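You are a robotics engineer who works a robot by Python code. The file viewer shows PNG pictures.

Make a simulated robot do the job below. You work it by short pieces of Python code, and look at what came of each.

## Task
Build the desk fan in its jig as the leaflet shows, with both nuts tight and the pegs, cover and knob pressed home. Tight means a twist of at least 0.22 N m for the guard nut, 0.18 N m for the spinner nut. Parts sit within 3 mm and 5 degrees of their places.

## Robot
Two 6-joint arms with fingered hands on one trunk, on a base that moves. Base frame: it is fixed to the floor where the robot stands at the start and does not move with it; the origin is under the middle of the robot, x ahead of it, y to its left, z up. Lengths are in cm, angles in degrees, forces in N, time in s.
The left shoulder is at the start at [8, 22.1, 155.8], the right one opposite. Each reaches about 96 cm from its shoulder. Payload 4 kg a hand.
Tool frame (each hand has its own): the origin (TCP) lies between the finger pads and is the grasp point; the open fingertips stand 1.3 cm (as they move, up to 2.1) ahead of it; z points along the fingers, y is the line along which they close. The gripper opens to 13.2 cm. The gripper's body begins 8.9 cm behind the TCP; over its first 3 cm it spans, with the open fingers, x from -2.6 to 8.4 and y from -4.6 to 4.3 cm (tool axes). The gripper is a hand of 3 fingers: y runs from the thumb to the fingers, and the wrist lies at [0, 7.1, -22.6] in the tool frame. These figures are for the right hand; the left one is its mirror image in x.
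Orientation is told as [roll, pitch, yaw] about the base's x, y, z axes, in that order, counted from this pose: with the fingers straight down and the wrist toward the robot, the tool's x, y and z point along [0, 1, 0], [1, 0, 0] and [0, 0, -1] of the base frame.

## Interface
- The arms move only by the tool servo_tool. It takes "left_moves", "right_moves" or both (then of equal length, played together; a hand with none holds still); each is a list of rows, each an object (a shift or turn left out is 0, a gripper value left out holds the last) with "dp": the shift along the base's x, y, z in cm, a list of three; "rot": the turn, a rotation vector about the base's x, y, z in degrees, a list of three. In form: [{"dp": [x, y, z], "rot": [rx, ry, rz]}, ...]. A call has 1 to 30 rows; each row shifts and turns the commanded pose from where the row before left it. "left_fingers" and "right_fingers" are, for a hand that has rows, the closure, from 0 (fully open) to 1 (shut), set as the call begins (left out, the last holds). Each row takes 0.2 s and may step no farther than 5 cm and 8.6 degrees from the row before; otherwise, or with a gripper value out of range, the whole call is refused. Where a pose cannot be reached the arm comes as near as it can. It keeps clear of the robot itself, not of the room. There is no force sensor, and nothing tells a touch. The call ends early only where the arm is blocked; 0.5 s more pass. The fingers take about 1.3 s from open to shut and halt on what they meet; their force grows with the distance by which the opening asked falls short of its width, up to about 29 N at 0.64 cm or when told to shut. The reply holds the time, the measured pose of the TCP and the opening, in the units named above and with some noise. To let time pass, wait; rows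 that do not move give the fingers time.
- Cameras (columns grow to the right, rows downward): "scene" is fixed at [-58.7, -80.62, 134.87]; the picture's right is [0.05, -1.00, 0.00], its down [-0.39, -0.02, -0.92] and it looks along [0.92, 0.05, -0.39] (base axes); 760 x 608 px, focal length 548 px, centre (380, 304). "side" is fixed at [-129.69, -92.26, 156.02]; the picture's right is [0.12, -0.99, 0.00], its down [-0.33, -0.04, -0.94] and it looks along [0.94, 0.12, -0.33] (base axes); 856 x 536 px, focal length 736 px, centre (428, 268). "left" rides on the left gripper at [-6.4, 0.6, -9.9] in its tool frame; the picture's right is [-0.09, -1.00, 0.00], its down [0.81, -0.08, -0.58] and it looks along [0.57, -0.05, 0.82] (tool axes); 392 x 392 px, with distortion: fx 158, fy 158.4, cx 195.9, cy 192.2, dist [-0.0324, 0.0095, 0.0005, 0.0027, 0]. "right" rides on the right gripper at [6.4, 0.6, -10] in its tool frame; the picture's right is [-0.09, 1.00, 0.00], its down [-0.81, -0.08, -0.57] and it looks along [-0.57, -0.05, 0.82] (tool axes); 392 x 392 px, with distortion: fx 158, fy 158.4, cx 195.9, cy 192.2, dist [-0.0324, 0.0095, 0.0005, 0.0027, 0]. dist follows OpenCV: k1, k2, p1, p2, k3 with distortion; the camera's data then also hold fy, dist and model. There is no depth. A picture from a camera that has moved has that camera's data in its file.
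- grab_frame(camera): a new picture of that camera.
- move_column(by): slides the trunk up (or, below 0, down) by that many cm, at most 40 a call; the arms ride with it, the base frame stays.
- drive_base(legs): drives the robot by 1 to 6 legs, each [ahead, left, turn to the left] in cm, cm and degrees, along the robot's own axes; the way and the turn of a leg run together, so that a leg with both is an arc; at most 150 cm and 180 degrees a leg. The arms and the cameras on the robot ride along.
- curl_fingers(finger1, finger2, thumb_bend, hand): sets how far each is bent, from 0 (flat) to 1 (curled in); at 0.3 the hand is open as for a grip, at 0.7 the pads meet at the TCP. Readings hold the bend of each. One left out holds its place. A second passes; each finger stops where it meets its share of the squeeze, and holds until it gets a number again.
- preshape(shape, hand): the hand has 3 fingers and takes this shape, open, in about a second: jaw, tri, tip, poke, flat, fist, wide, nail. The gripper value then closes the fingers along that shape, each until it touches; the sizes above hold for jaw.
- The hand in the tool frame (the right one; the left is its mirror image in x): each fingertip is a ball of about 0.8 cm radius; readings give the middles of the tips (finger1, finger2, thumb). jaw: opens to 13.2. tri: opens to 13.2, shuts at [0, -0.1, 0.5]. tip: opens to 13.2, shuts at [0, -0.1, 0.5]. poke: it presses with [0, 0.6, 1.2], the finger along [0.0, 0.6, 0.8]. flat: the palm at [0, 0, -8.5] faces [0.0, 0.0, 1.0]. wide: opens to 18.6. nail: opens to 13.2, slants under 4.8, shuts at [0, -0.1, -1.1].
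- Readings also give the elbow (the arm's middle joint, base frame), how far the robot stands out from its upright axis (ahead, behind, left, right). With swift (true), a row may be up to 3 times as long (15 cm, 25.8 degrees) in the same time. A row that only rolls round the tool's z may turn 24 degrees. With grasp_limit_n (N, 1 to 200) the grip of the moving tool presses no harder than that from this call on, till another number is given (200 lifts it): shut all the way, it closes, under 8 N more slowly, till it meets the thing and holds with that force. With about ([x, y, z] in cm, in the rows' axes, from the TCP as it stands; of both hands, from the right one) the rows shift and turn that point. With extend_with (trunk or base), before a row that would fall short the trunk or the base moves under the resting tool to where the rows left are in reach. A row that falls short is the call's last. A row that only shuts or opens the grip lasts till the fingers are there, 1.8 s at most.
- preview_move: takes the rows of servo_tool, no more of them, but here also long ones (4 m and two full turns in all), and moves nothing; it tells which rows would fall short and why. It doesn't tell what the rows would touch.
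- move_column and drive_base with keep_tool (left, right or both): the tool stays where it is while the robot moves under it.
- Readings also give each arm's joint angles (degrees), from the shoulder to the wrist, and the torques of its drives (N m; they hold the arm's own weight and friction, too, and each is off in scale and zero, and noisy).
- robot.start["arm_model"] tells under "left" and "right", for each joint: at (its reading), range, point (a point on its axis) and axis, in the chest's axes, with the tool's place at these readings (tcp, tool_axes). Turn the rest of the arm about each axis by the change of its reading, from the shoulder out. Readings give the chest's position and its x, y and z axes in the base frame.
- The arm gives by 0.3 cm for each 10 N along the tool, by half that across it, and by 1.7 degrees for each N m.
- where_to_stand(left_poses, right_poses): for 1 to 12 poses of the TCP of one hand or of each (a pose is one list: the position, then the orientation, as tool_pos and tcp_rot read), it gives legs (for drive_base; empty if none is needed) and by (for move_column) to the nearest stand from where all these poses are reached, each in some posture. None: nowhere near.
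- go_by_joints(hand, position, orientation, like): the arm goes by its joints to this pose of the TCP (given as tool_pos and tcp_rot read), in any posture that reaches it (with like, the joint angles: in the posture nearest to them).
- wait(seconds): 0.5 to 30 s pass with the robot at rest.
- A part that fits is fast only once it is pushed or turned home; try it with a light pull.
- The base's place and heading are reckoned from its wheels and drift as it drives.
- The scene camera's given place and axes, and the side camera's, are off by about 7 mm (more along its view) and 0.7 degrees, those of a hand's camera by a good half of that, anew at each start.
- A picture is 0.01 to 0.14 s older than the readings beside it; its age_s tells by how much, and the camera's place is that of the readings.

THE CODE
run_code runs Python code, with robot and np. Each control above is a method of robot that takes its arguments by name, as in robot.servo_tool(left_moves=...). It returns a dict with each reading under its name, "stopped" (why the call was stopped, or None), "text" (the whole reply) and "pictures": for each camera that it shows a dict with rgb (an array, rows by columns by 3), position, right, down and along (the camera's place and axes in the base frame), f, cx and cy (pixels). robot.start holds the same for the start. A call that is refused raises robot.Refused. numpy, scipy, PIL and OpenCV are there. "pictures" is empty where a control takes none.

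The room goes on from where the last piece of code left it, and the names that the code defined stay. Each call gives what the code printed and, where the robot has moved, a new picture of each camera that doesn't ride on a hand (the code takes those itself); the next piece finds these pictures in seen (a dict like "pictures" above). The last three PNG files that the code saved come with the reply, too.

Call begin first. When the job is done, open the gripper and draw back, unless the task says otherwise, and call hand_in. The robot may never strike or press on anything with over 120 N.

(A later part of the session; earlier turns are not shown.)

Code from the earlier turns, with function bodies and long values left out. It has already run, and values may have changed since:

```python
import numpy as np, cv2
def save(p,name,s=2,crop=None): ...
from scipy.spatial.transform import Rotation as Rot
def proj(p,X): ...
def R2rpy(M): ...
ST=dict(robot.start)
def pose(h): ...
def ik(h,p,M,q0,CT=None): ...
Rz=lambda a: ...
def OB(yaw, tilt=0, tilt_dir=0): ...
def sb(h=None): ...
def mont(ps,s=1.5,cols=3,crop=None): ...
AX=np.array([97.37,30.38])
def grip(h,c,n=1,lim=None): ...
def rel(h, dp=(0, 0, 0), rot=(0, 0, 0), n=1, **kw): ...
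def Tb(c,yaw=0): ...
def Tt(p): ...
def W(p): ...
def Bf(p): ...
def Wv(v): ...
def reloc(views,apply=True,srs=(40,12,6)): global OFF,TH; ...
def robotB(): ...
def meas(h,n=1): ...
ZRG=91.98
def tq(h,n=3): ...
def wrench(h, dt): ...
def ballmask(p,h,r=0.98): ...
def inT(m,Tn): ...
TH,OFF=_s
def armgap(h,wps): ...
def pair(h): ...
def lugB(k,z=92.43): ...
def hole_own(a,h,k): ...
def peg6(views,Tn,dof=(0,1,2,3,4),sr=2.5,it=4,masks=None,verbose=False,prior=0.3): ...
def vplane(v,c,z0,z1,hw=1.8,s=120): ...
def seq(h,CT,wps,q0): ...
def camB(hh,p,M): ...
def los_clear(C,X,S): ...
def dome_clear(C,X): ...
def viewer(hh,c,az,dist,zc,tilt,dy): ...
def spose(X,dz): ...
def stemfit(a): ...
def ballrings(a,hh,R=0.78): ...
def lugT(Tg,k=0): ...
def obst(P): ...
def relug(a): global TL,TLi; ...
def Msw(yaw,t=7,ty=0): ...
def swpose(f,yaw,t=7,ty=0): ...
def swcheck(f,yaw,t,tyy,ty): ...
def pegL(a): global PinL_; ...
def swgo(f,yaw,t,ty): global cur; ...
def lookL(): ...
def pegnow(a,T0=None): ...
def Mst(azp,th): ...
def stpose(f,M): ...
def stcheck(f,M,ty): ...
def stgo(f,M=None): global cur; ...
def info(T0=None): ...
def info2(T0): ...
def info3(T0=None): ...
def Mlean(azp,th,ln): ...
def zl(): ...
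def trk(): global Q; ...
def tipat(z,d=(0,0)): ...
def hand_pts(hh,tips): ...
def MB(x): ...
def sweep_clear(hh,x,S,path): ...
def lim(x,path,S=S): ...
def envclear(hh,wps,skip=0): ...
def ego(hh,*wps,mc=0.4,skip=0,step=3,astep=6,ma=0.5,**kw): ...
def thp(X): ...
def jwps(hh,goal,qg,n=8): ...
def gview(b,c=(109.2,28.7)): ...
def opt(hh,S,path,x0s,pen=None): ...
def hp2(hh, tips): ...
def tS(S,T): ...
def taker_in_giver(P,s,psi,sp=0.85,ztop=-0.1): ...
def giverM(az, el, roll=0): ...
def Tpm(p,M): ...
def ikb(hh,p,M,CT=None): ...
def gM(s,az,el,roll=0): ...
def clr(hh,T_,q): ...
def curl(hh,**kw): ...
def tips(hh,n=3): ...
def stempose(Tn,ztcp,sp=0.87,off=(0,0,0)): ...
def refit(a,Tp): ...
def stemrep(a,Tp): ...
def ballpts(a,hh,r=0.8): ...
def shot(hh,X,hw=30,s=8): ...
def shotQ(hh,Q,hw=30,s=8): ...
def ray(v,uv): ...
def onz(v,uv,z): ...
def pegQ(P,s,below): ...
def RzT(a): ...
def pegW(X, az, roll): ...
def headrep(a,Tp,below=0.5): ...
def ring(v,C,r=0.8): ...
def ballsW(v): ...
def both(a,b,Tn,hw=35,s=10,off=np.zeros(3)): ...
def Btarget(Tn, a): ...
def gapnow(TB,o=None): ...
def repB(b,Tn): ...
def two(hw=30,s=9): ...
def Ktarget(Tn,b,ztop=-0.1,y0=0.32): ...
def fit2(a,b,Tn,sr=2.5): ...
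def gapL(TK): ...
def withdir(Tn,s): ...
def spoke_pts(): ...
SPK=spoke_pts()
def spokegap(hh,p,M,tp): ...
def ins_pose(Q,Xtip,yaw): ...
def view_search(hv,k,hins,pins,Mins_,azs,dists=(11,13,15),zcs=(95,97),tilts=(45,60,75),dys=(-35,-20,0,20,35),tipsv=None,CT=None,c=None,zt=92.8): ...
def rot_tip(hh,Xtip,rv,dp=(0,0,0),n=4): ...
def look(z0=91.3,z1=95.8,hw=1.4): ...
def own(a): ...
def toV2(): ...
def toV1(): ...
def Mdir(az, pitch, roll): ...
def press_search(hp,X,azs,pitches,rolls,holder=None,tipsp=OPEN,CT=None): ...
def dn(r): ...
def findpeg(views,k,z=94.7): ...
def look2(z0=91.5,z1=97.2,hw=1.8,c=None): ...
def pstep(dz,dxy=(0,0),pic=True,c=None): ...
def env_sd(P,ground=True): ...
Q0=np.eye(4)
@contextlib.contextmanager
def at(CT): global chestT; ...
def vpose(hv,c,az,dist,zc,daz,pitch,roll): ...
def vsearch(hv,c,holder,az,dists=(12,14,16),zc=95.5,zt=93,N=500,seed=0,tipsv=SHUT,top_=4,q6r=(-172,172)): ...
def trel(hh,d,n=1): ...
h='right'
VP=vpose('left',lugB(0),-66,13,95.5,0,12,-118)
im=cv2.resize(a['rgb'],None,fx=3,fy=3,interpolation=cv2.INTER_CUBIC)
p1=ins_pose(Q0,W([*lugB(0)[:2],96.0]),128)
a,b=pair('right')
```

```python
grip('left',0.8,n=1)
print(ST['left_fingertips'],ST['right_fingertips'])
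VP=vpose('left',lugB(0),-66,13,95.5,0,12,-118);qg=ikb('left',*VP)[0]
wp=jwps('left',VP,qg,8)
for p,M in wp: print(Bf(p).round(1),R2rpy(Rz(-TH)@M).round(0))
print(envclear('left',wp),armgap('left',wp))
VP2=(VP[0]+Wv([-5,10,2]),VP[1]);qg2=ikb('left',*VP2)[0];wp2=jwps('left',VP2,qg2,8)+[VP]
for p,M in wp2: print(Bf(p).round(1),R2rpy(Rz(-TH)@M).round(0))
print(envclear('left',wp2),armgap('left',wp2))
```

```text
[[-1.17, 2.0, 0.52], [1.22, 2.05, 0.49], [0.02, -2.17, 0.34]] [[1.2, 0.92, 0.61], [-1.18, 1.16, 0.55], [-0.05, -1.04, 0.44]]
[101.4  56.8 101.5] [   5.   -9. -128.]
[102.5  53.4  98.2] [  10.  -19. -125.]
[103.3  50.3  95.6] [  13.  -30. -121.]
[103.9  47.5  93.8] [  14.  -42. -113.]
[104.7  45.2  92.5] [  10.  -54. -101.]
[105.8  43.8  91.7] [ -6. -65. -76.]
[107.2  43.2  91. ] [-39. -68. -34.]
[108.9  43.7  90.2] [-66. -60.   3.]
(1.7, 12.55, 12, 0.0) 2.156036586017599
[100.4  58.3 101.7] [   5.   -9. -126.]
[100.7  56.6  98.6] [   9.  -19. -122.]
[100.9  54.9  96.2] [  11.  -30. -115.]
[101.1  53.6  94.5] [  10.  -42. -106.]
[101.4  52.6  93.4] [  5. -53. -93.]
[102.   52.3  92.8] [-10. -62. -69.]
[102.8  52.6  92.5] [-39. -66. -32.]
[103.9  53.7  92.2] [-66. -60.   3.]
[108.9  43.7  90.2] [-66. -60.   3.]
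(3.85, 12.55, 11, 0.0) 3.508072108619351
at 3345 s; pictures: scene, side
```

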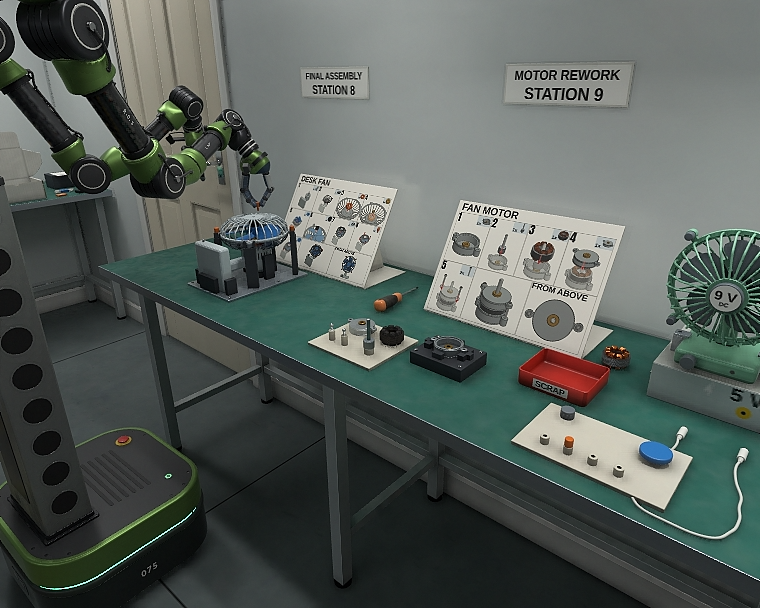

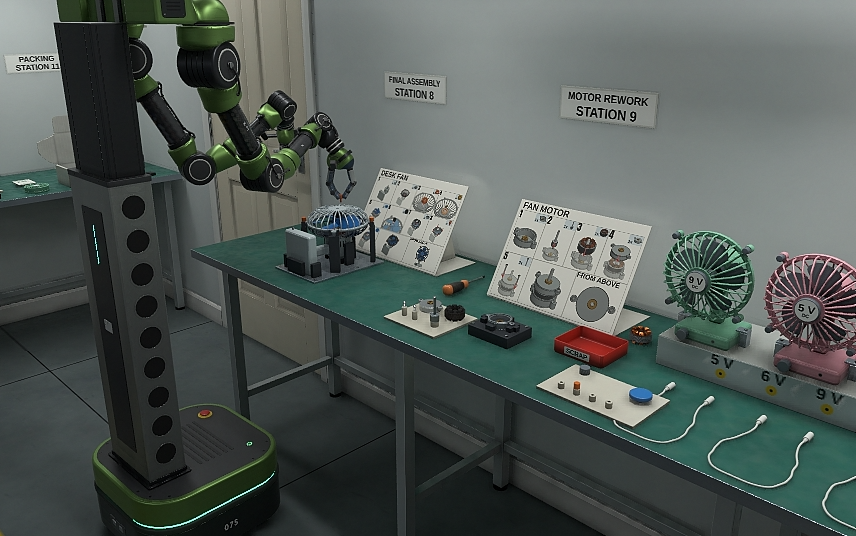

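```python
ego('left',*wp2,step=2.5,astep=6)
p2=ins_pose(Q0,W([*lugB(0)[:2],94.0]),114)
print(spokegap('right',*p2,ST['right_fingertips']))
ego('right',p2,step=1,astep=3,mc=0.2)
ims=[];ims2=[]
a,b=look(91.3,97.5,1.6);own(a);sb()
save(mont([a,b],s=2,cols=2),'ab.png',s=1);save(np.hstack([ims[-1][:ims[-1].shape[0]//2],ims[-1][ims[-1].shape[0]//2:]]),'v.png',s=1)
```

```text
hand 3.85 arm 12.55 margin 11 err 0.00 gap 3.5
0.9524140860433875
hand 0.72 arm 12.70 margin 13 err 0.00 gap 3.9
left t 3353.4 B [109.003  43.67   90.015] rpy [-65.4   -59.7     2.464] open 2.66 q [ -4.7  24.6  54.2  45.  -80.3 -55.3]
right t 3353.4 B [105.359  37.605  96.535] rpy [ -0.1    -0.2   114.264] open 0.81 q [ -21.7   26.9   81.4  -41.1 -102.6 -103. ]
at 3353 s; pictures: scene, side, ab.png, v.png
```

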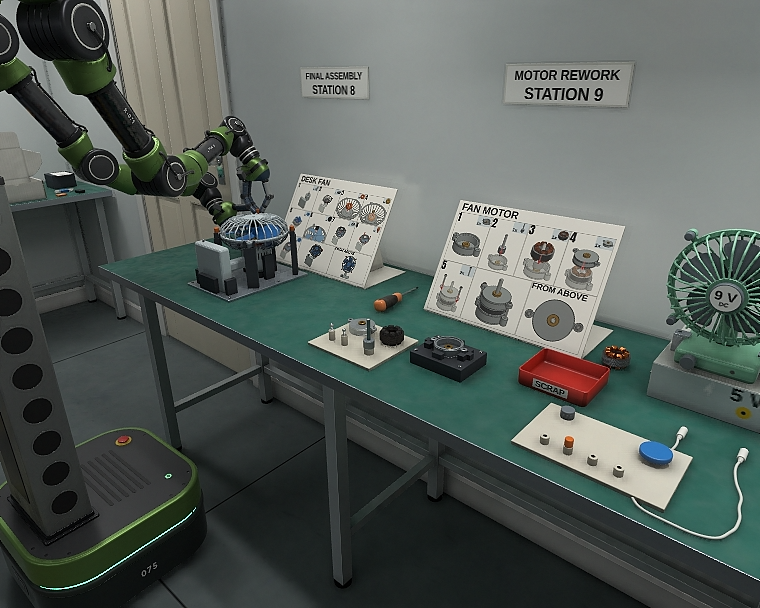

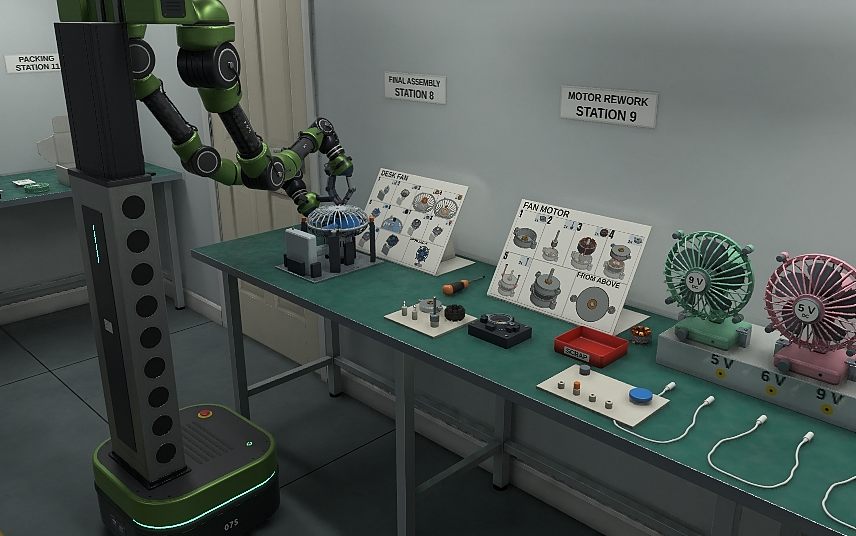

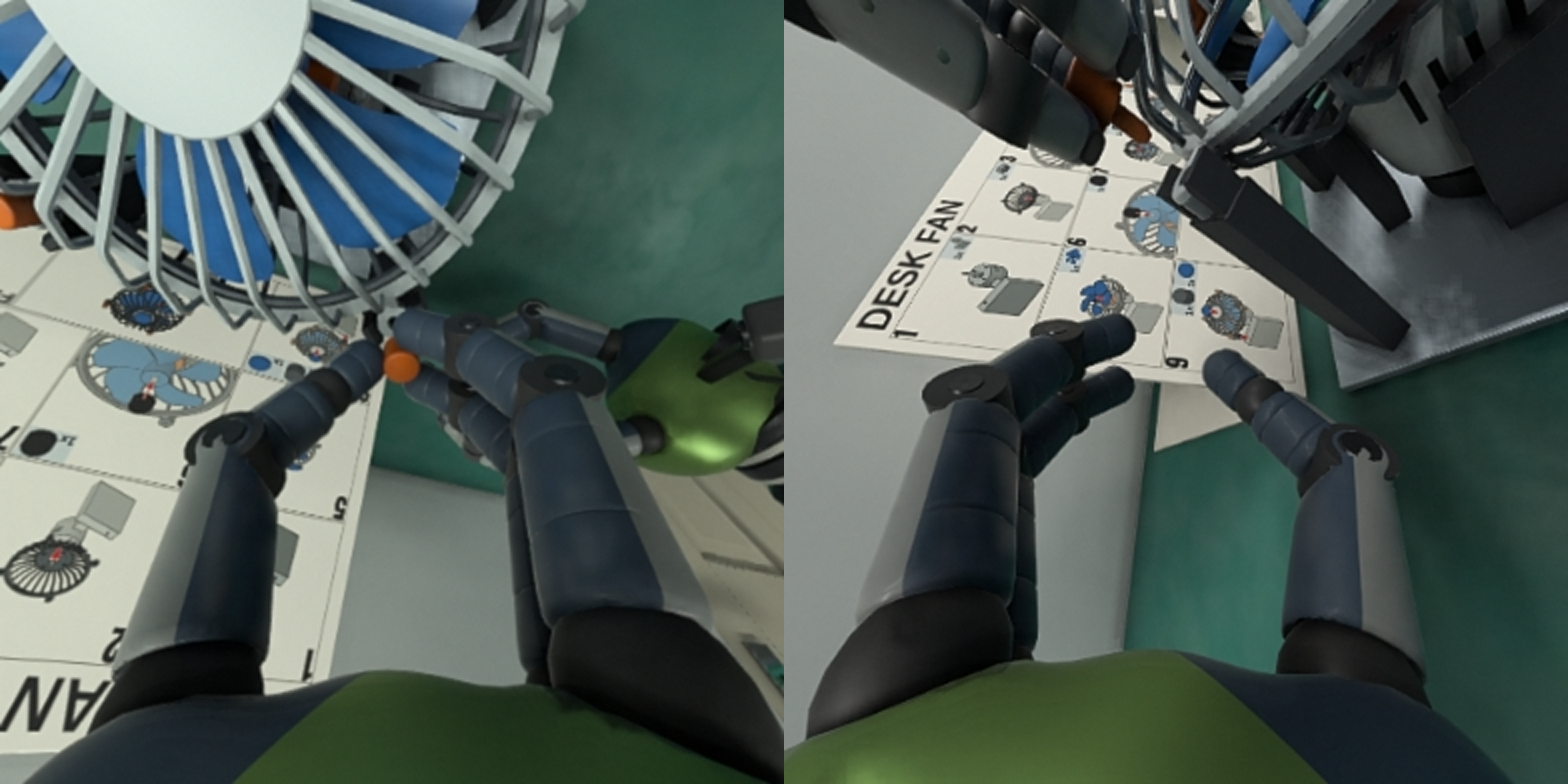

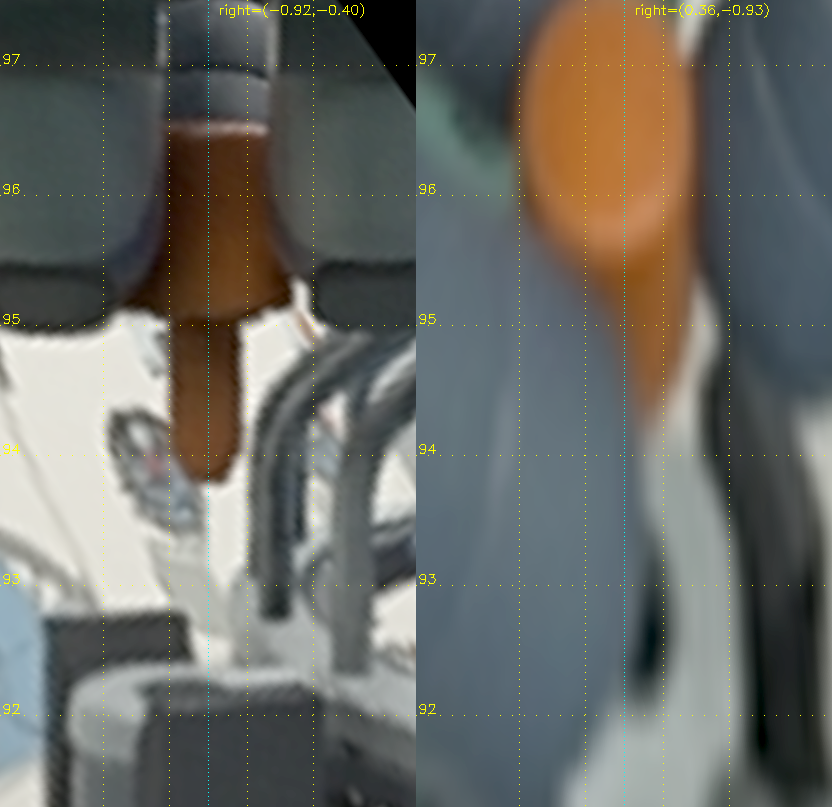

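```python
rel('right',(0,0,2.2),n=3)
a,b=pair('right')
Xg,Xl=hole_own(a,'right',0);print(Bf(Xg),None if Xl is None else Bf(Xl),lugB(0))
Xg2,Xl2=hole_own(b,'left',0);print(Bf(Xg2),None if Xl2 is None else Bf(Xl2))
Tp=peg6([a,b],Tt(a)@Q0,verbose=True,masks=[ballmask(a,'right',0.9),None]);print(inT(a,Tp).round(3))
def topv(v,c,z,hw=1.6,s=130):
    us=np.arange(c[0]+hw,c[0]-hw,-1/s);vs=np.arange(c[1]+hw,c[1]-hw,-1/s);V,U=np.meshgrid(vs,us)
    P=np.c_[U.ravel(),V.ravel(),np.full(U.size,z)]@Rz(TH).T+OFF
    uv=proj(v,P).reshape(*U.shape,2).astype('f4');im=cv2.remap(np.ascontiguousarray(v['rgb']),uv[...,0],uv[...,1],cv2.INTER_CUBIC);im=np.clip(255*(im/255.)**0.65,0,255).astype('u1')
    n=int(round(hw*s));im[::4,n]=(0,255,255);im[n,::4]=(0,255,255)
    for r in (0.32,0.81):
        for t in np.linspace(0,2*np.pi,40): im[int(n+r*s*np.sin(t)),int(n+r*s*np.cos(t))]=(255,255,0)
    return im
save(np.hstack([topv(a,lugB(0),92.3),topv(b,lugB(0),92.3),vplane(b,lugB(0),90.8,94.0,hw=1.6,s=130)[:416]]),'v.png',s=1)
```

```text
[105.412  37.968  92.269] [105.443  37.957  92.269] [105.241  38.007  92.43 ]
[105.736  36.659  92.052] [105.595  36.499  92.052]
peg head centre [105.05  37.93  98.33] stem az 27.6 el -83.2 n 29 med 0.15
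[[ 0.993 -0.002  0.116  0.129]
 [-0.001 -1.    -0.005  0.379]
 [ 0.116  0.005 -0.993 -0.217]
 [ 0.     0.     0.     1.   ]]
at 3355 s; pictures: scene, side, v.png
```

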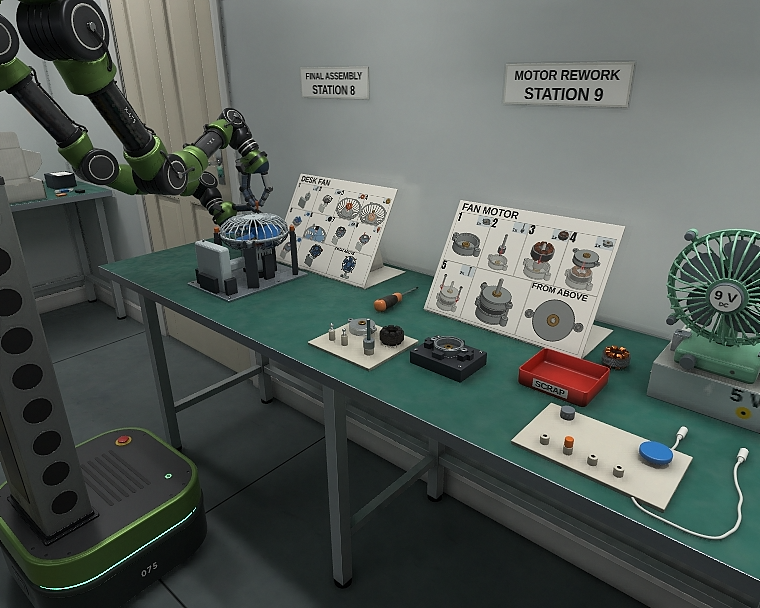

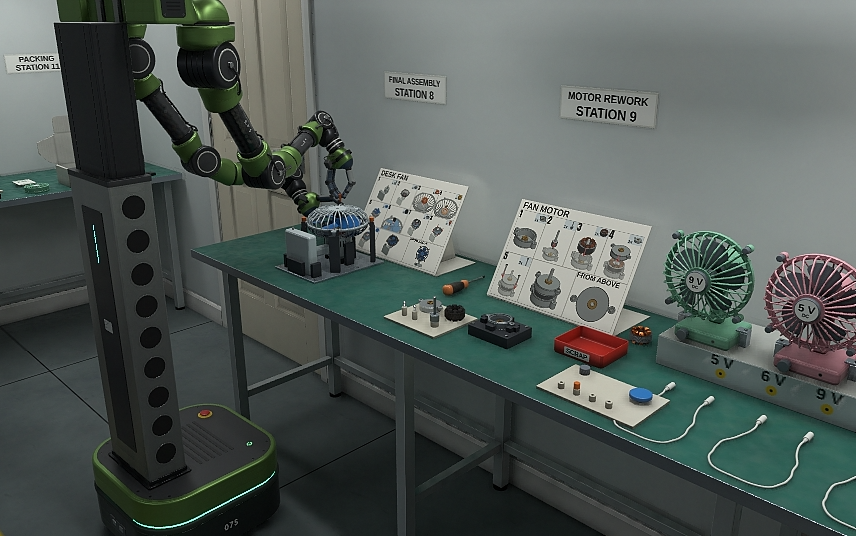

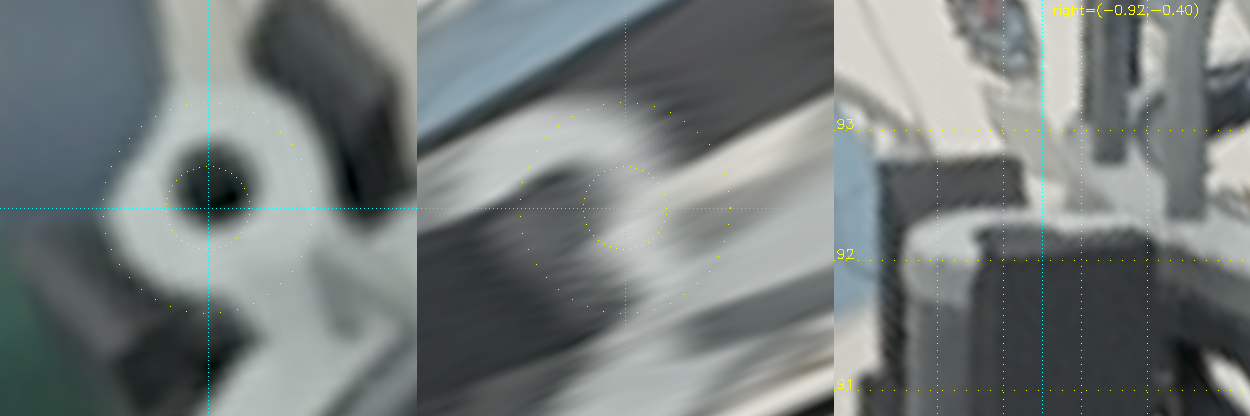

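```python
LC=np.array([105.44,37.98,92.27])
def look3(z0=91.3,z1=95.8,hw=1.4):
    a,b=pair(h);ims.append(np.vstack([vplane(v,LC,z0,z1,hw=hw,s=130) for v in (b,a)]));return a,b
rel('right',(0.28,-0.17,-2.2),n=4);ims=[]
a,b=look3(91.3,96.8)
rel('right',(0,0,-1.0),n=4)
a,b=look3(91.3,96.8);sb('right')
print(spokegap('right',*pose('right'),ST['right_fingertips']))
save(np.hstack(ims),'v.png',s=1)
```

```text
right t 3358.6 B [105.631  37.405  95.635] rpy [ -0.1    -0.2   114.264] open 0.81 q [ -21.4   26.9   79.8  -40.8 -101.2 -102.2]
0.15439740966553286
at 3359 s; pictures: scene, side, v.png
```

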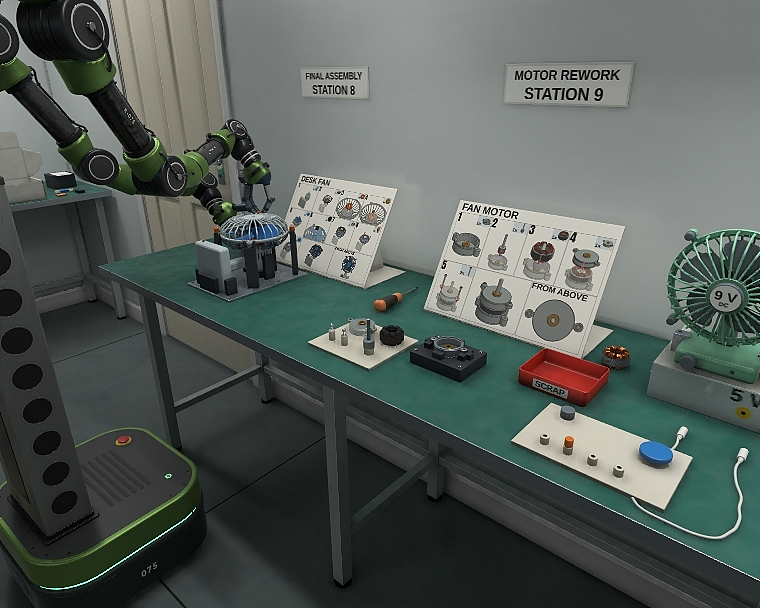

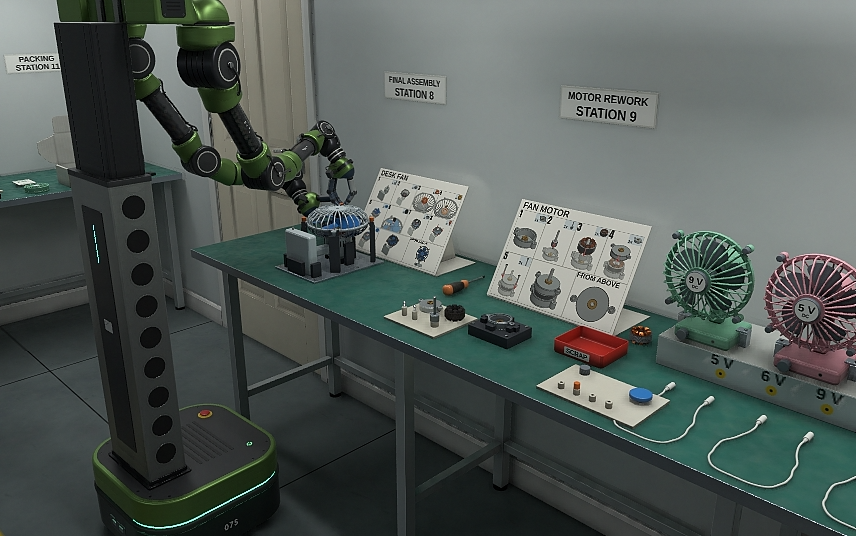

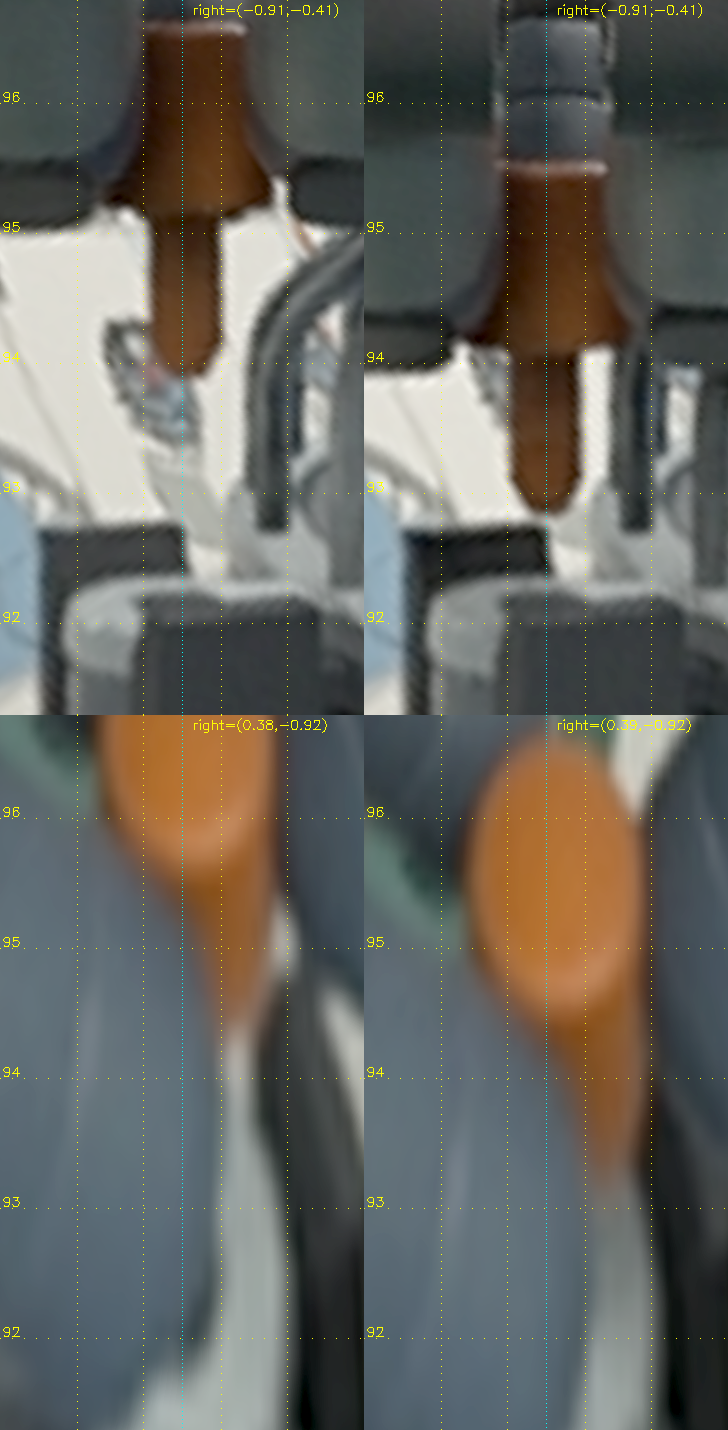

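```python
SPK0=SPK.copy()
SPK=SPK0.copy();SPK[:,:3]+=np.array([0.19,-0.04,-0.1])
m=meas('right');Xtip=W([LC[0],LC[1],92.85]);
for yw in (95,100,105,110,114,118,122,126,130,134):
    R_=Rot.from_rotvec([0,0,yw-114.2],degrees=True).as_matrix();p=Xtip+R_@(m['tp']-Xtip)
    print(yw,[round(spokegap('right',p+[0,0,dz],R_@m['tM'],ST['right_fingertips']),2) for dz in (0,-0.5,-0.8,-1.05)],ik('right',p+[0,0,-1],R_@m['tM'],ST['right_joint angles'])[2].round(0))
print(SPK0[:12])
```

```text
95 [np.float64(0.58), np.float64(0.35), np.float64(0.27), np.float64(0.12)] 5.0
100 [np.float64(0.49), np.float64(0.25), np.float64(0.18), np.float64(0.17)] 8.0
105 [np.float64(0.39), np.float64(0.15), np.float64(0.07), np.float64(0.06)] 11.0
110 [np.float64(0.3), np.float64(0.04), np.float64(-0.04), np.float64(-0.05)] 13.0
114 [np.float64(0.22), np.float64(-0.04), np.float64(-0.13), np.float64(-0.14)] 16.0
118 [np.float64(0.14), np.float64(-0.12), np.float64(-0.23), np.float64(-0.24)] 18.0
122 [np.float64(0.07), np.float64(-0.2), np.float64(-0.32), np.float64(-0.33)] 20.0
126 [np.float64(0.0), np.float64(-0.28), np.float64(-0.41), np.float64(-0.42)] 22.0
130 [np.float64(-0.06), np.float64(-0.36), np.float64(-0.5), np.float64(-0.52)] 24.0
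134 [np.float64(-0.11), np.float64(-0.44), np.float64(-0.59), np.float64(-0.61)] 26.0
[[ 99.524  32.468  96.8     0.16 ]
 [ 99.718  32.656  96.77    0.16 ]
 [ 99.912  32.844  96.74    0.16 ]
 [100.106  33.031  96.71    0.16 ]
 [100.3    33.219  96.68    0.16 ]
 [100.494  33.407  96.65    0.16 ]
 [100.688  33.595  96.62    0.16 ]
 [100.882  33.783  96.59    0.16 ]
 [101.076  33.971  96.56    0.16 ]
 [101.269  34.159  96.53    0.16 ]
 [101.463  34.347  96.5     0.16 ]
 [101.657  34.535  96.47    0.16 ]]
at 3359 s; pictures: scene, side
```

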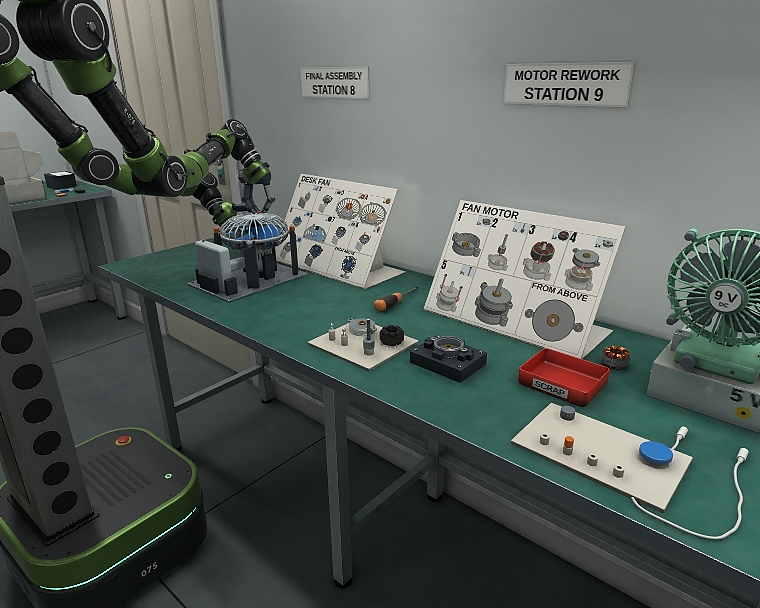

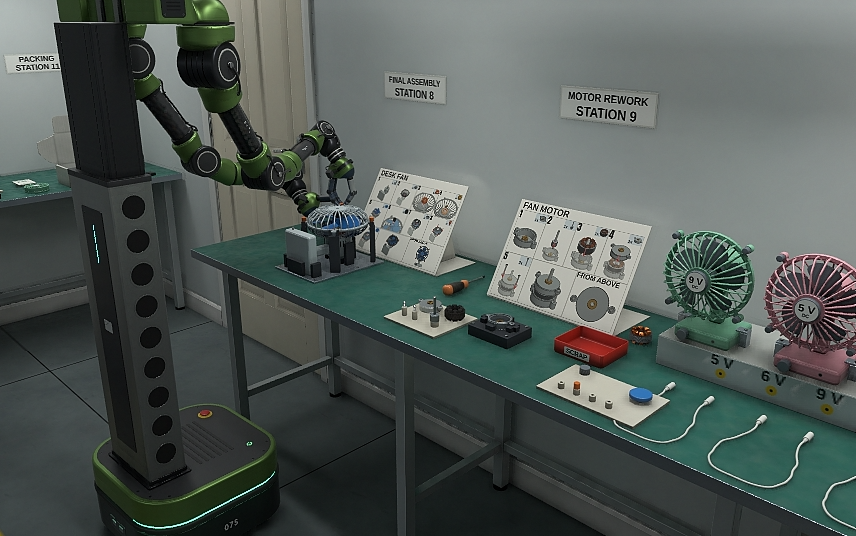

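```python
rel('right',(0,0,0.5),n=2)
rot_tip('right',W([LC[0],LC[1],93.3]),(0,0,-12))
for par in [(-78,13,95.5,0,12,-118),(-78,13,95.8,3,10,-105),(-80,13.5,95.8,3,8,-95)]:
    VP=vpose('left',LC,*par);print(par,Bf(VP[0]).round(1),ikb('left',*VP)[0].round(0),envclear('left',[VP]),round(armgap('left',[VP]),2))
```

```text
(-78, 13, 95.5, 0, 12, -118) [110.2  42.8  90.2] [ -5.  48.   0.  12.  45. -75. -77.] (3.76, 12.59, 10, 0.06) 4.46
(-78, 13, 95.8, 3, 10, -105) [111.2  43.   92.1] [ -5.  35.   0.  41.  43. -76. -74.] (4.23, 13.87, 39, 0.0) 4.2
(-80, 13.5, 95.8, 3, 8, -95) [111.6  43.   93.5] [ -5.  33.   0.  45.  43. -73. -82.] (4.51, 14.1, 40, 0.0) 3.87
at 3362 s; pictures: scene, side
```

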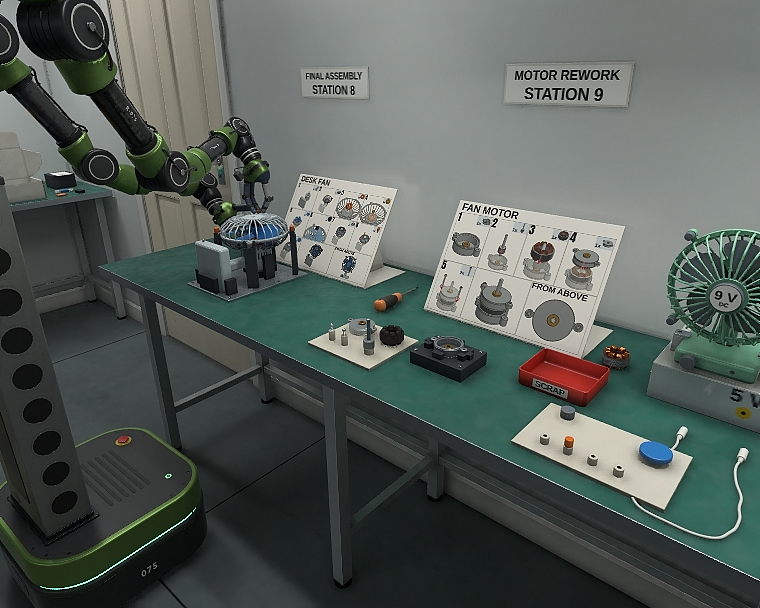

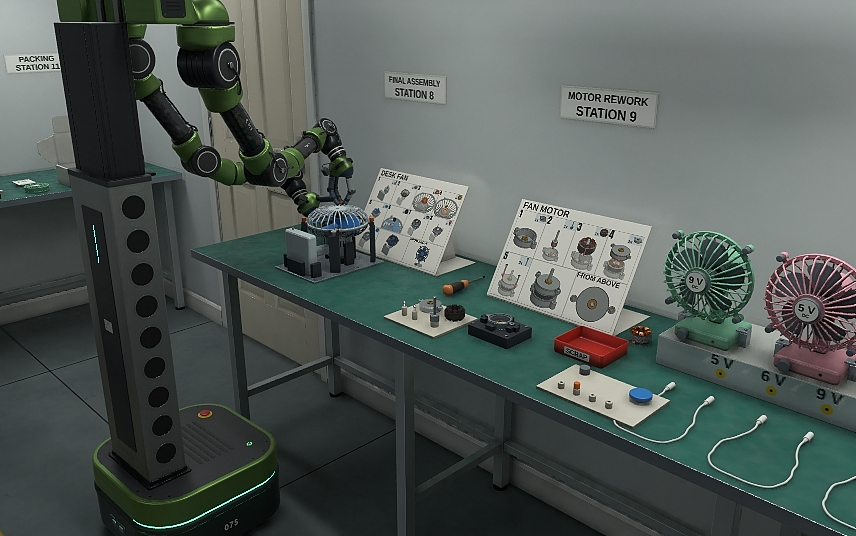

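```python
ims=[];a,b=look3(91.3,96.8);b66=b
VP=vpose('left',LC,-79,13.0,96.3,3,10,-98);ego('left',VP,step=1.5,astep=4)
a,b=look3(91.3,96.8);sb()
save(np.hstack(ims),'v.png',s=1)
```

```text
hand 4.55 arm 13.66 margin 38 err 0.00 gap 3.8
left t 3365.3 B [111.521  42.654  93.495] rpy [-38.3   -77.3   -36.836] open 2.66 q [ -5.1  31.2  49.4  41.2 -76.  -76.3]
right t 3365.3 B [105.416  37.481  96.055] rpy [  0.      0.    102.164] open 0.81 q [ -21.3   29.4   76.6  -41.8 -108.4  -92.8]
at 3365 s; pictures: scene, side, v.png
```

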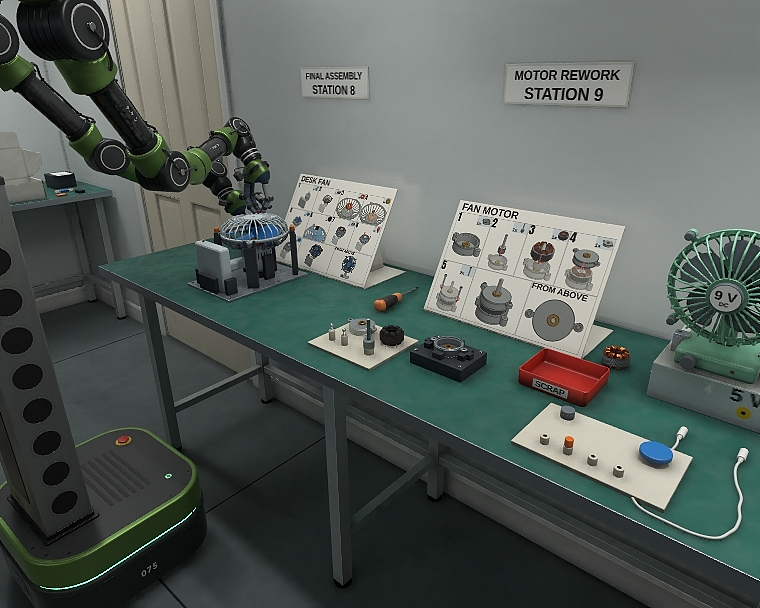

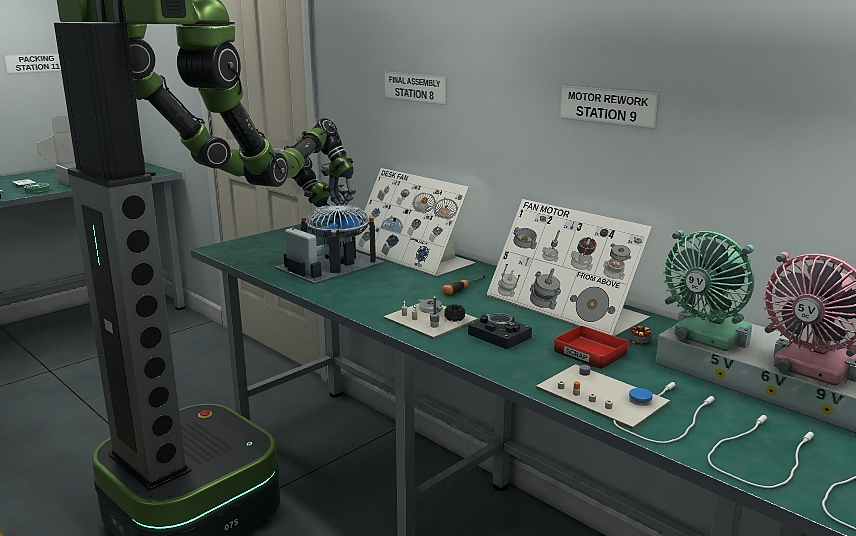

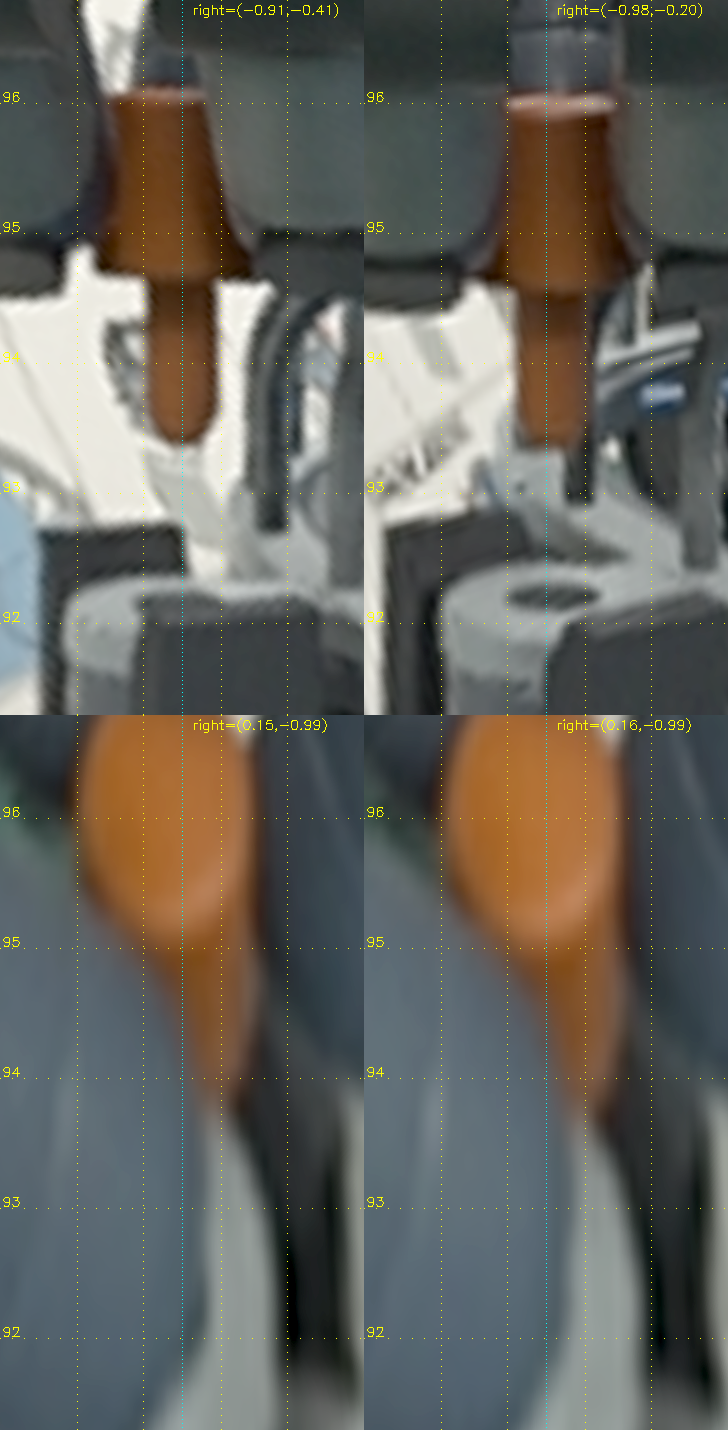

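```python
ims=[];ims2=[]
rel('right',(0,0,-0.8),n=4);a,b=look3();own(a);t0=tq(h,3)
for dz in (-0.25,-0.15):
    rel('right',(0,0,dz),n=2);a,b=look3();own(a);print(wrench(h,tq(h,2)-t0),ST['right_fingertips'])
sb('right');save(np.hstack(ims),'v.png',s=1);save(np.hstack(ims2),'o.png',s=1)
```

```text
[ 0.14 -0.22 -0.4  -0.07] [[1.2, 0.92, 0.61], [-1.18, 1.16, 0.55], [-0.05, -1.04, 0.44]]
[-0.05 -0.01 -0.09 -0.02] [[1.2, 0.92, 0.61], [-1.18, 1.16, 0.55], [-0.05, -1.04, 0.44]]
right t 3373.7 B [105.553  37.523  94.865] rpy [  0.      0.    102.164] open 0.81 q [ -21.3   29.1   75.1  -41.4 -107.1  -91.6]
at 3374 s; pictures: scene, side, v.png, o.png
```

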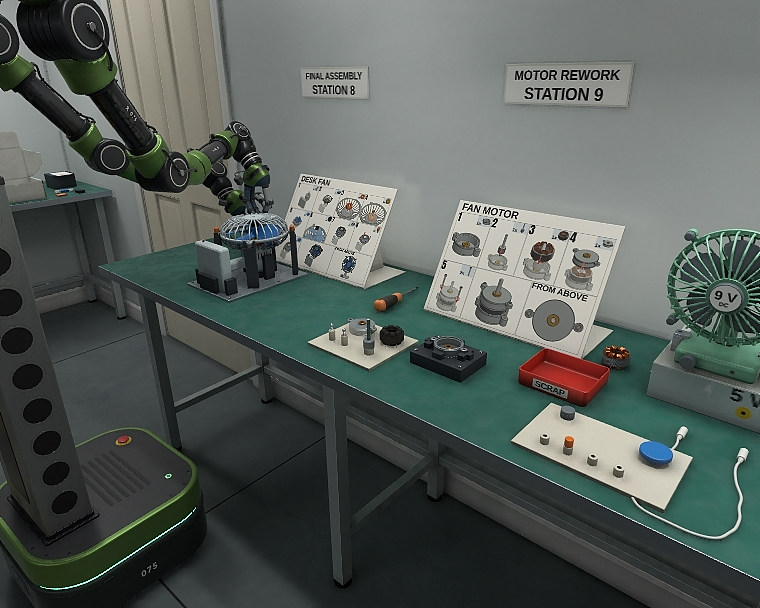

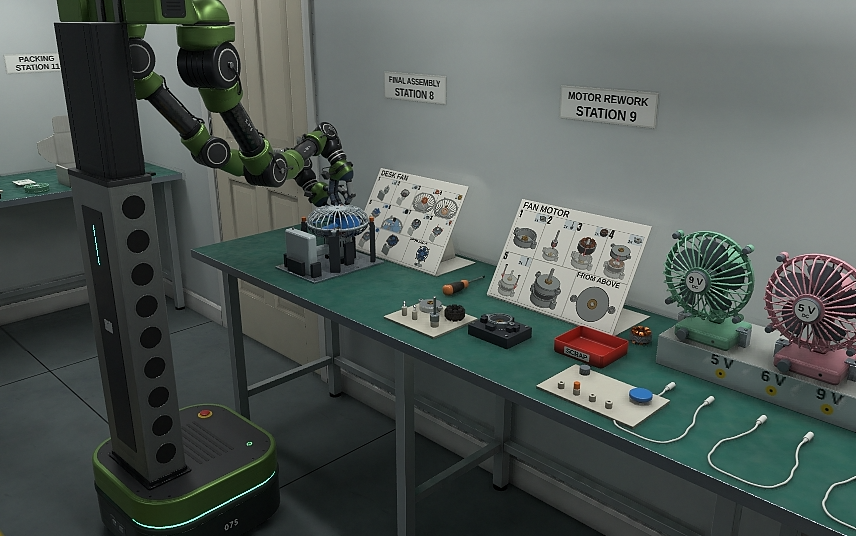

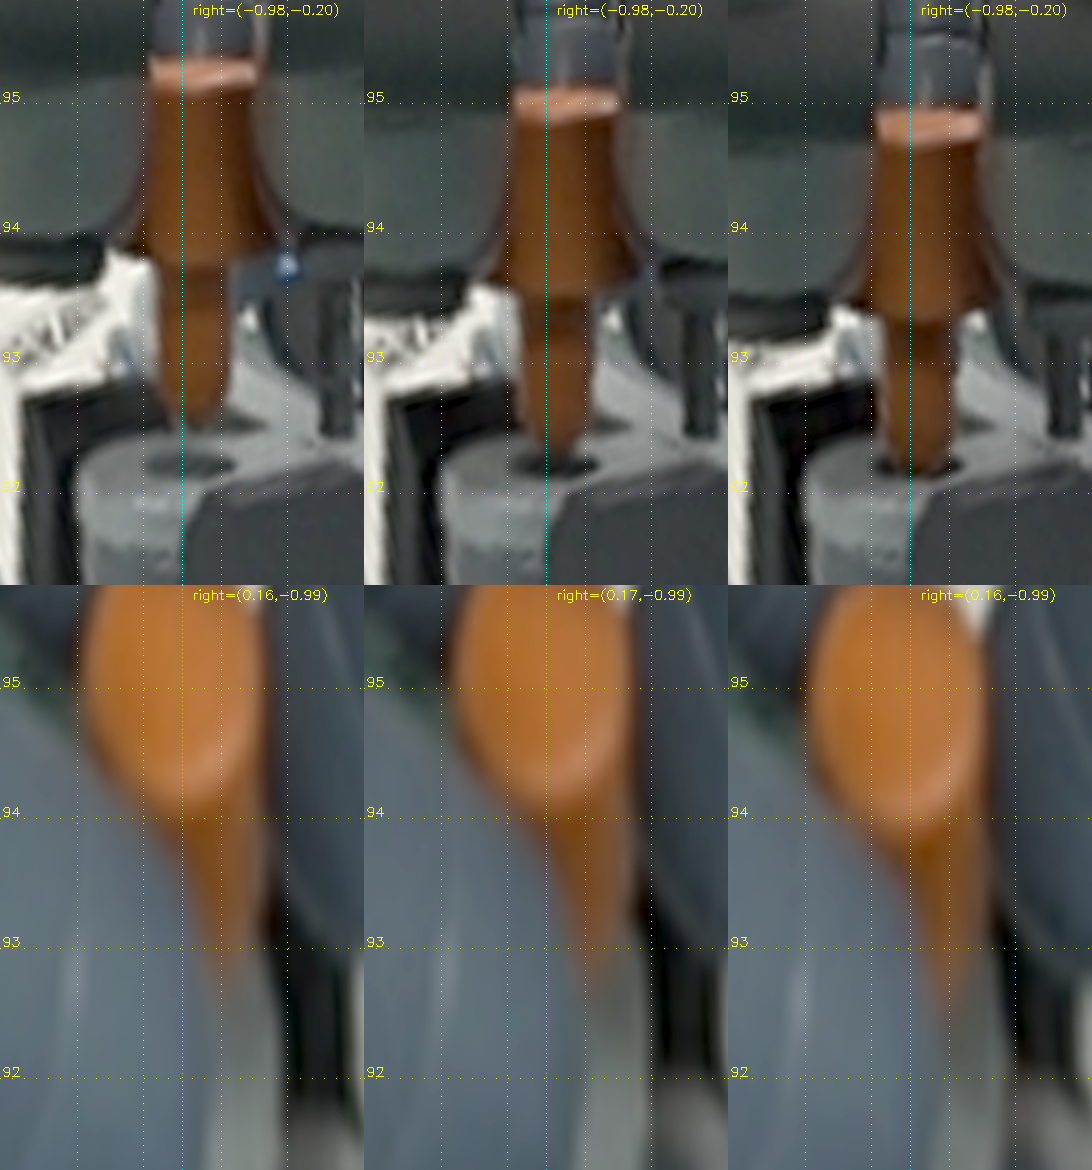

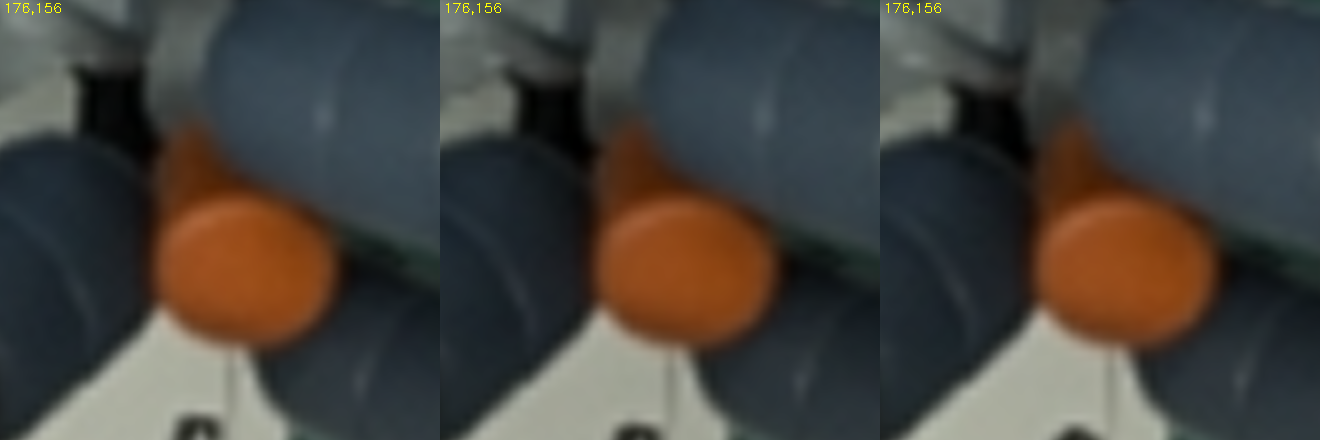

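```python
ims=[];ims2=[]
for dz in (-0.1,-0.1):
    rel('right',(0,0,dz),n=2);a,b=look3();own(a);print(wrench(h,tq(h,2)-t0),ST['right_fingertips'])
sb('right');save(np.hstack(ims),'v.png',s=1);save(np.hstack(ims2),'o.png',s=1)
```

```text
[ 0.04 -0.11  0.17 -0.03] [[1.2, 0.92, 0.61], [-1.18, 1.16, 0.55], [-0.05, -1.04, 0.44]]
[ 0.06  0.12  0.24 -0.08] [[1.24, 0.91, 0.48], [-1.21, 1.13, 0.6], [0.0, -0.97, 0.42]]
right t 3378.0 B [105.603  37.541  94.705] rpy [  0.      0.    102.164] open 0.74 q [ -21.4   29.1   74.8  -41.4 -106.9  -91.4]
at 3378 s; pictures: scene, side, v.png, o.png
```

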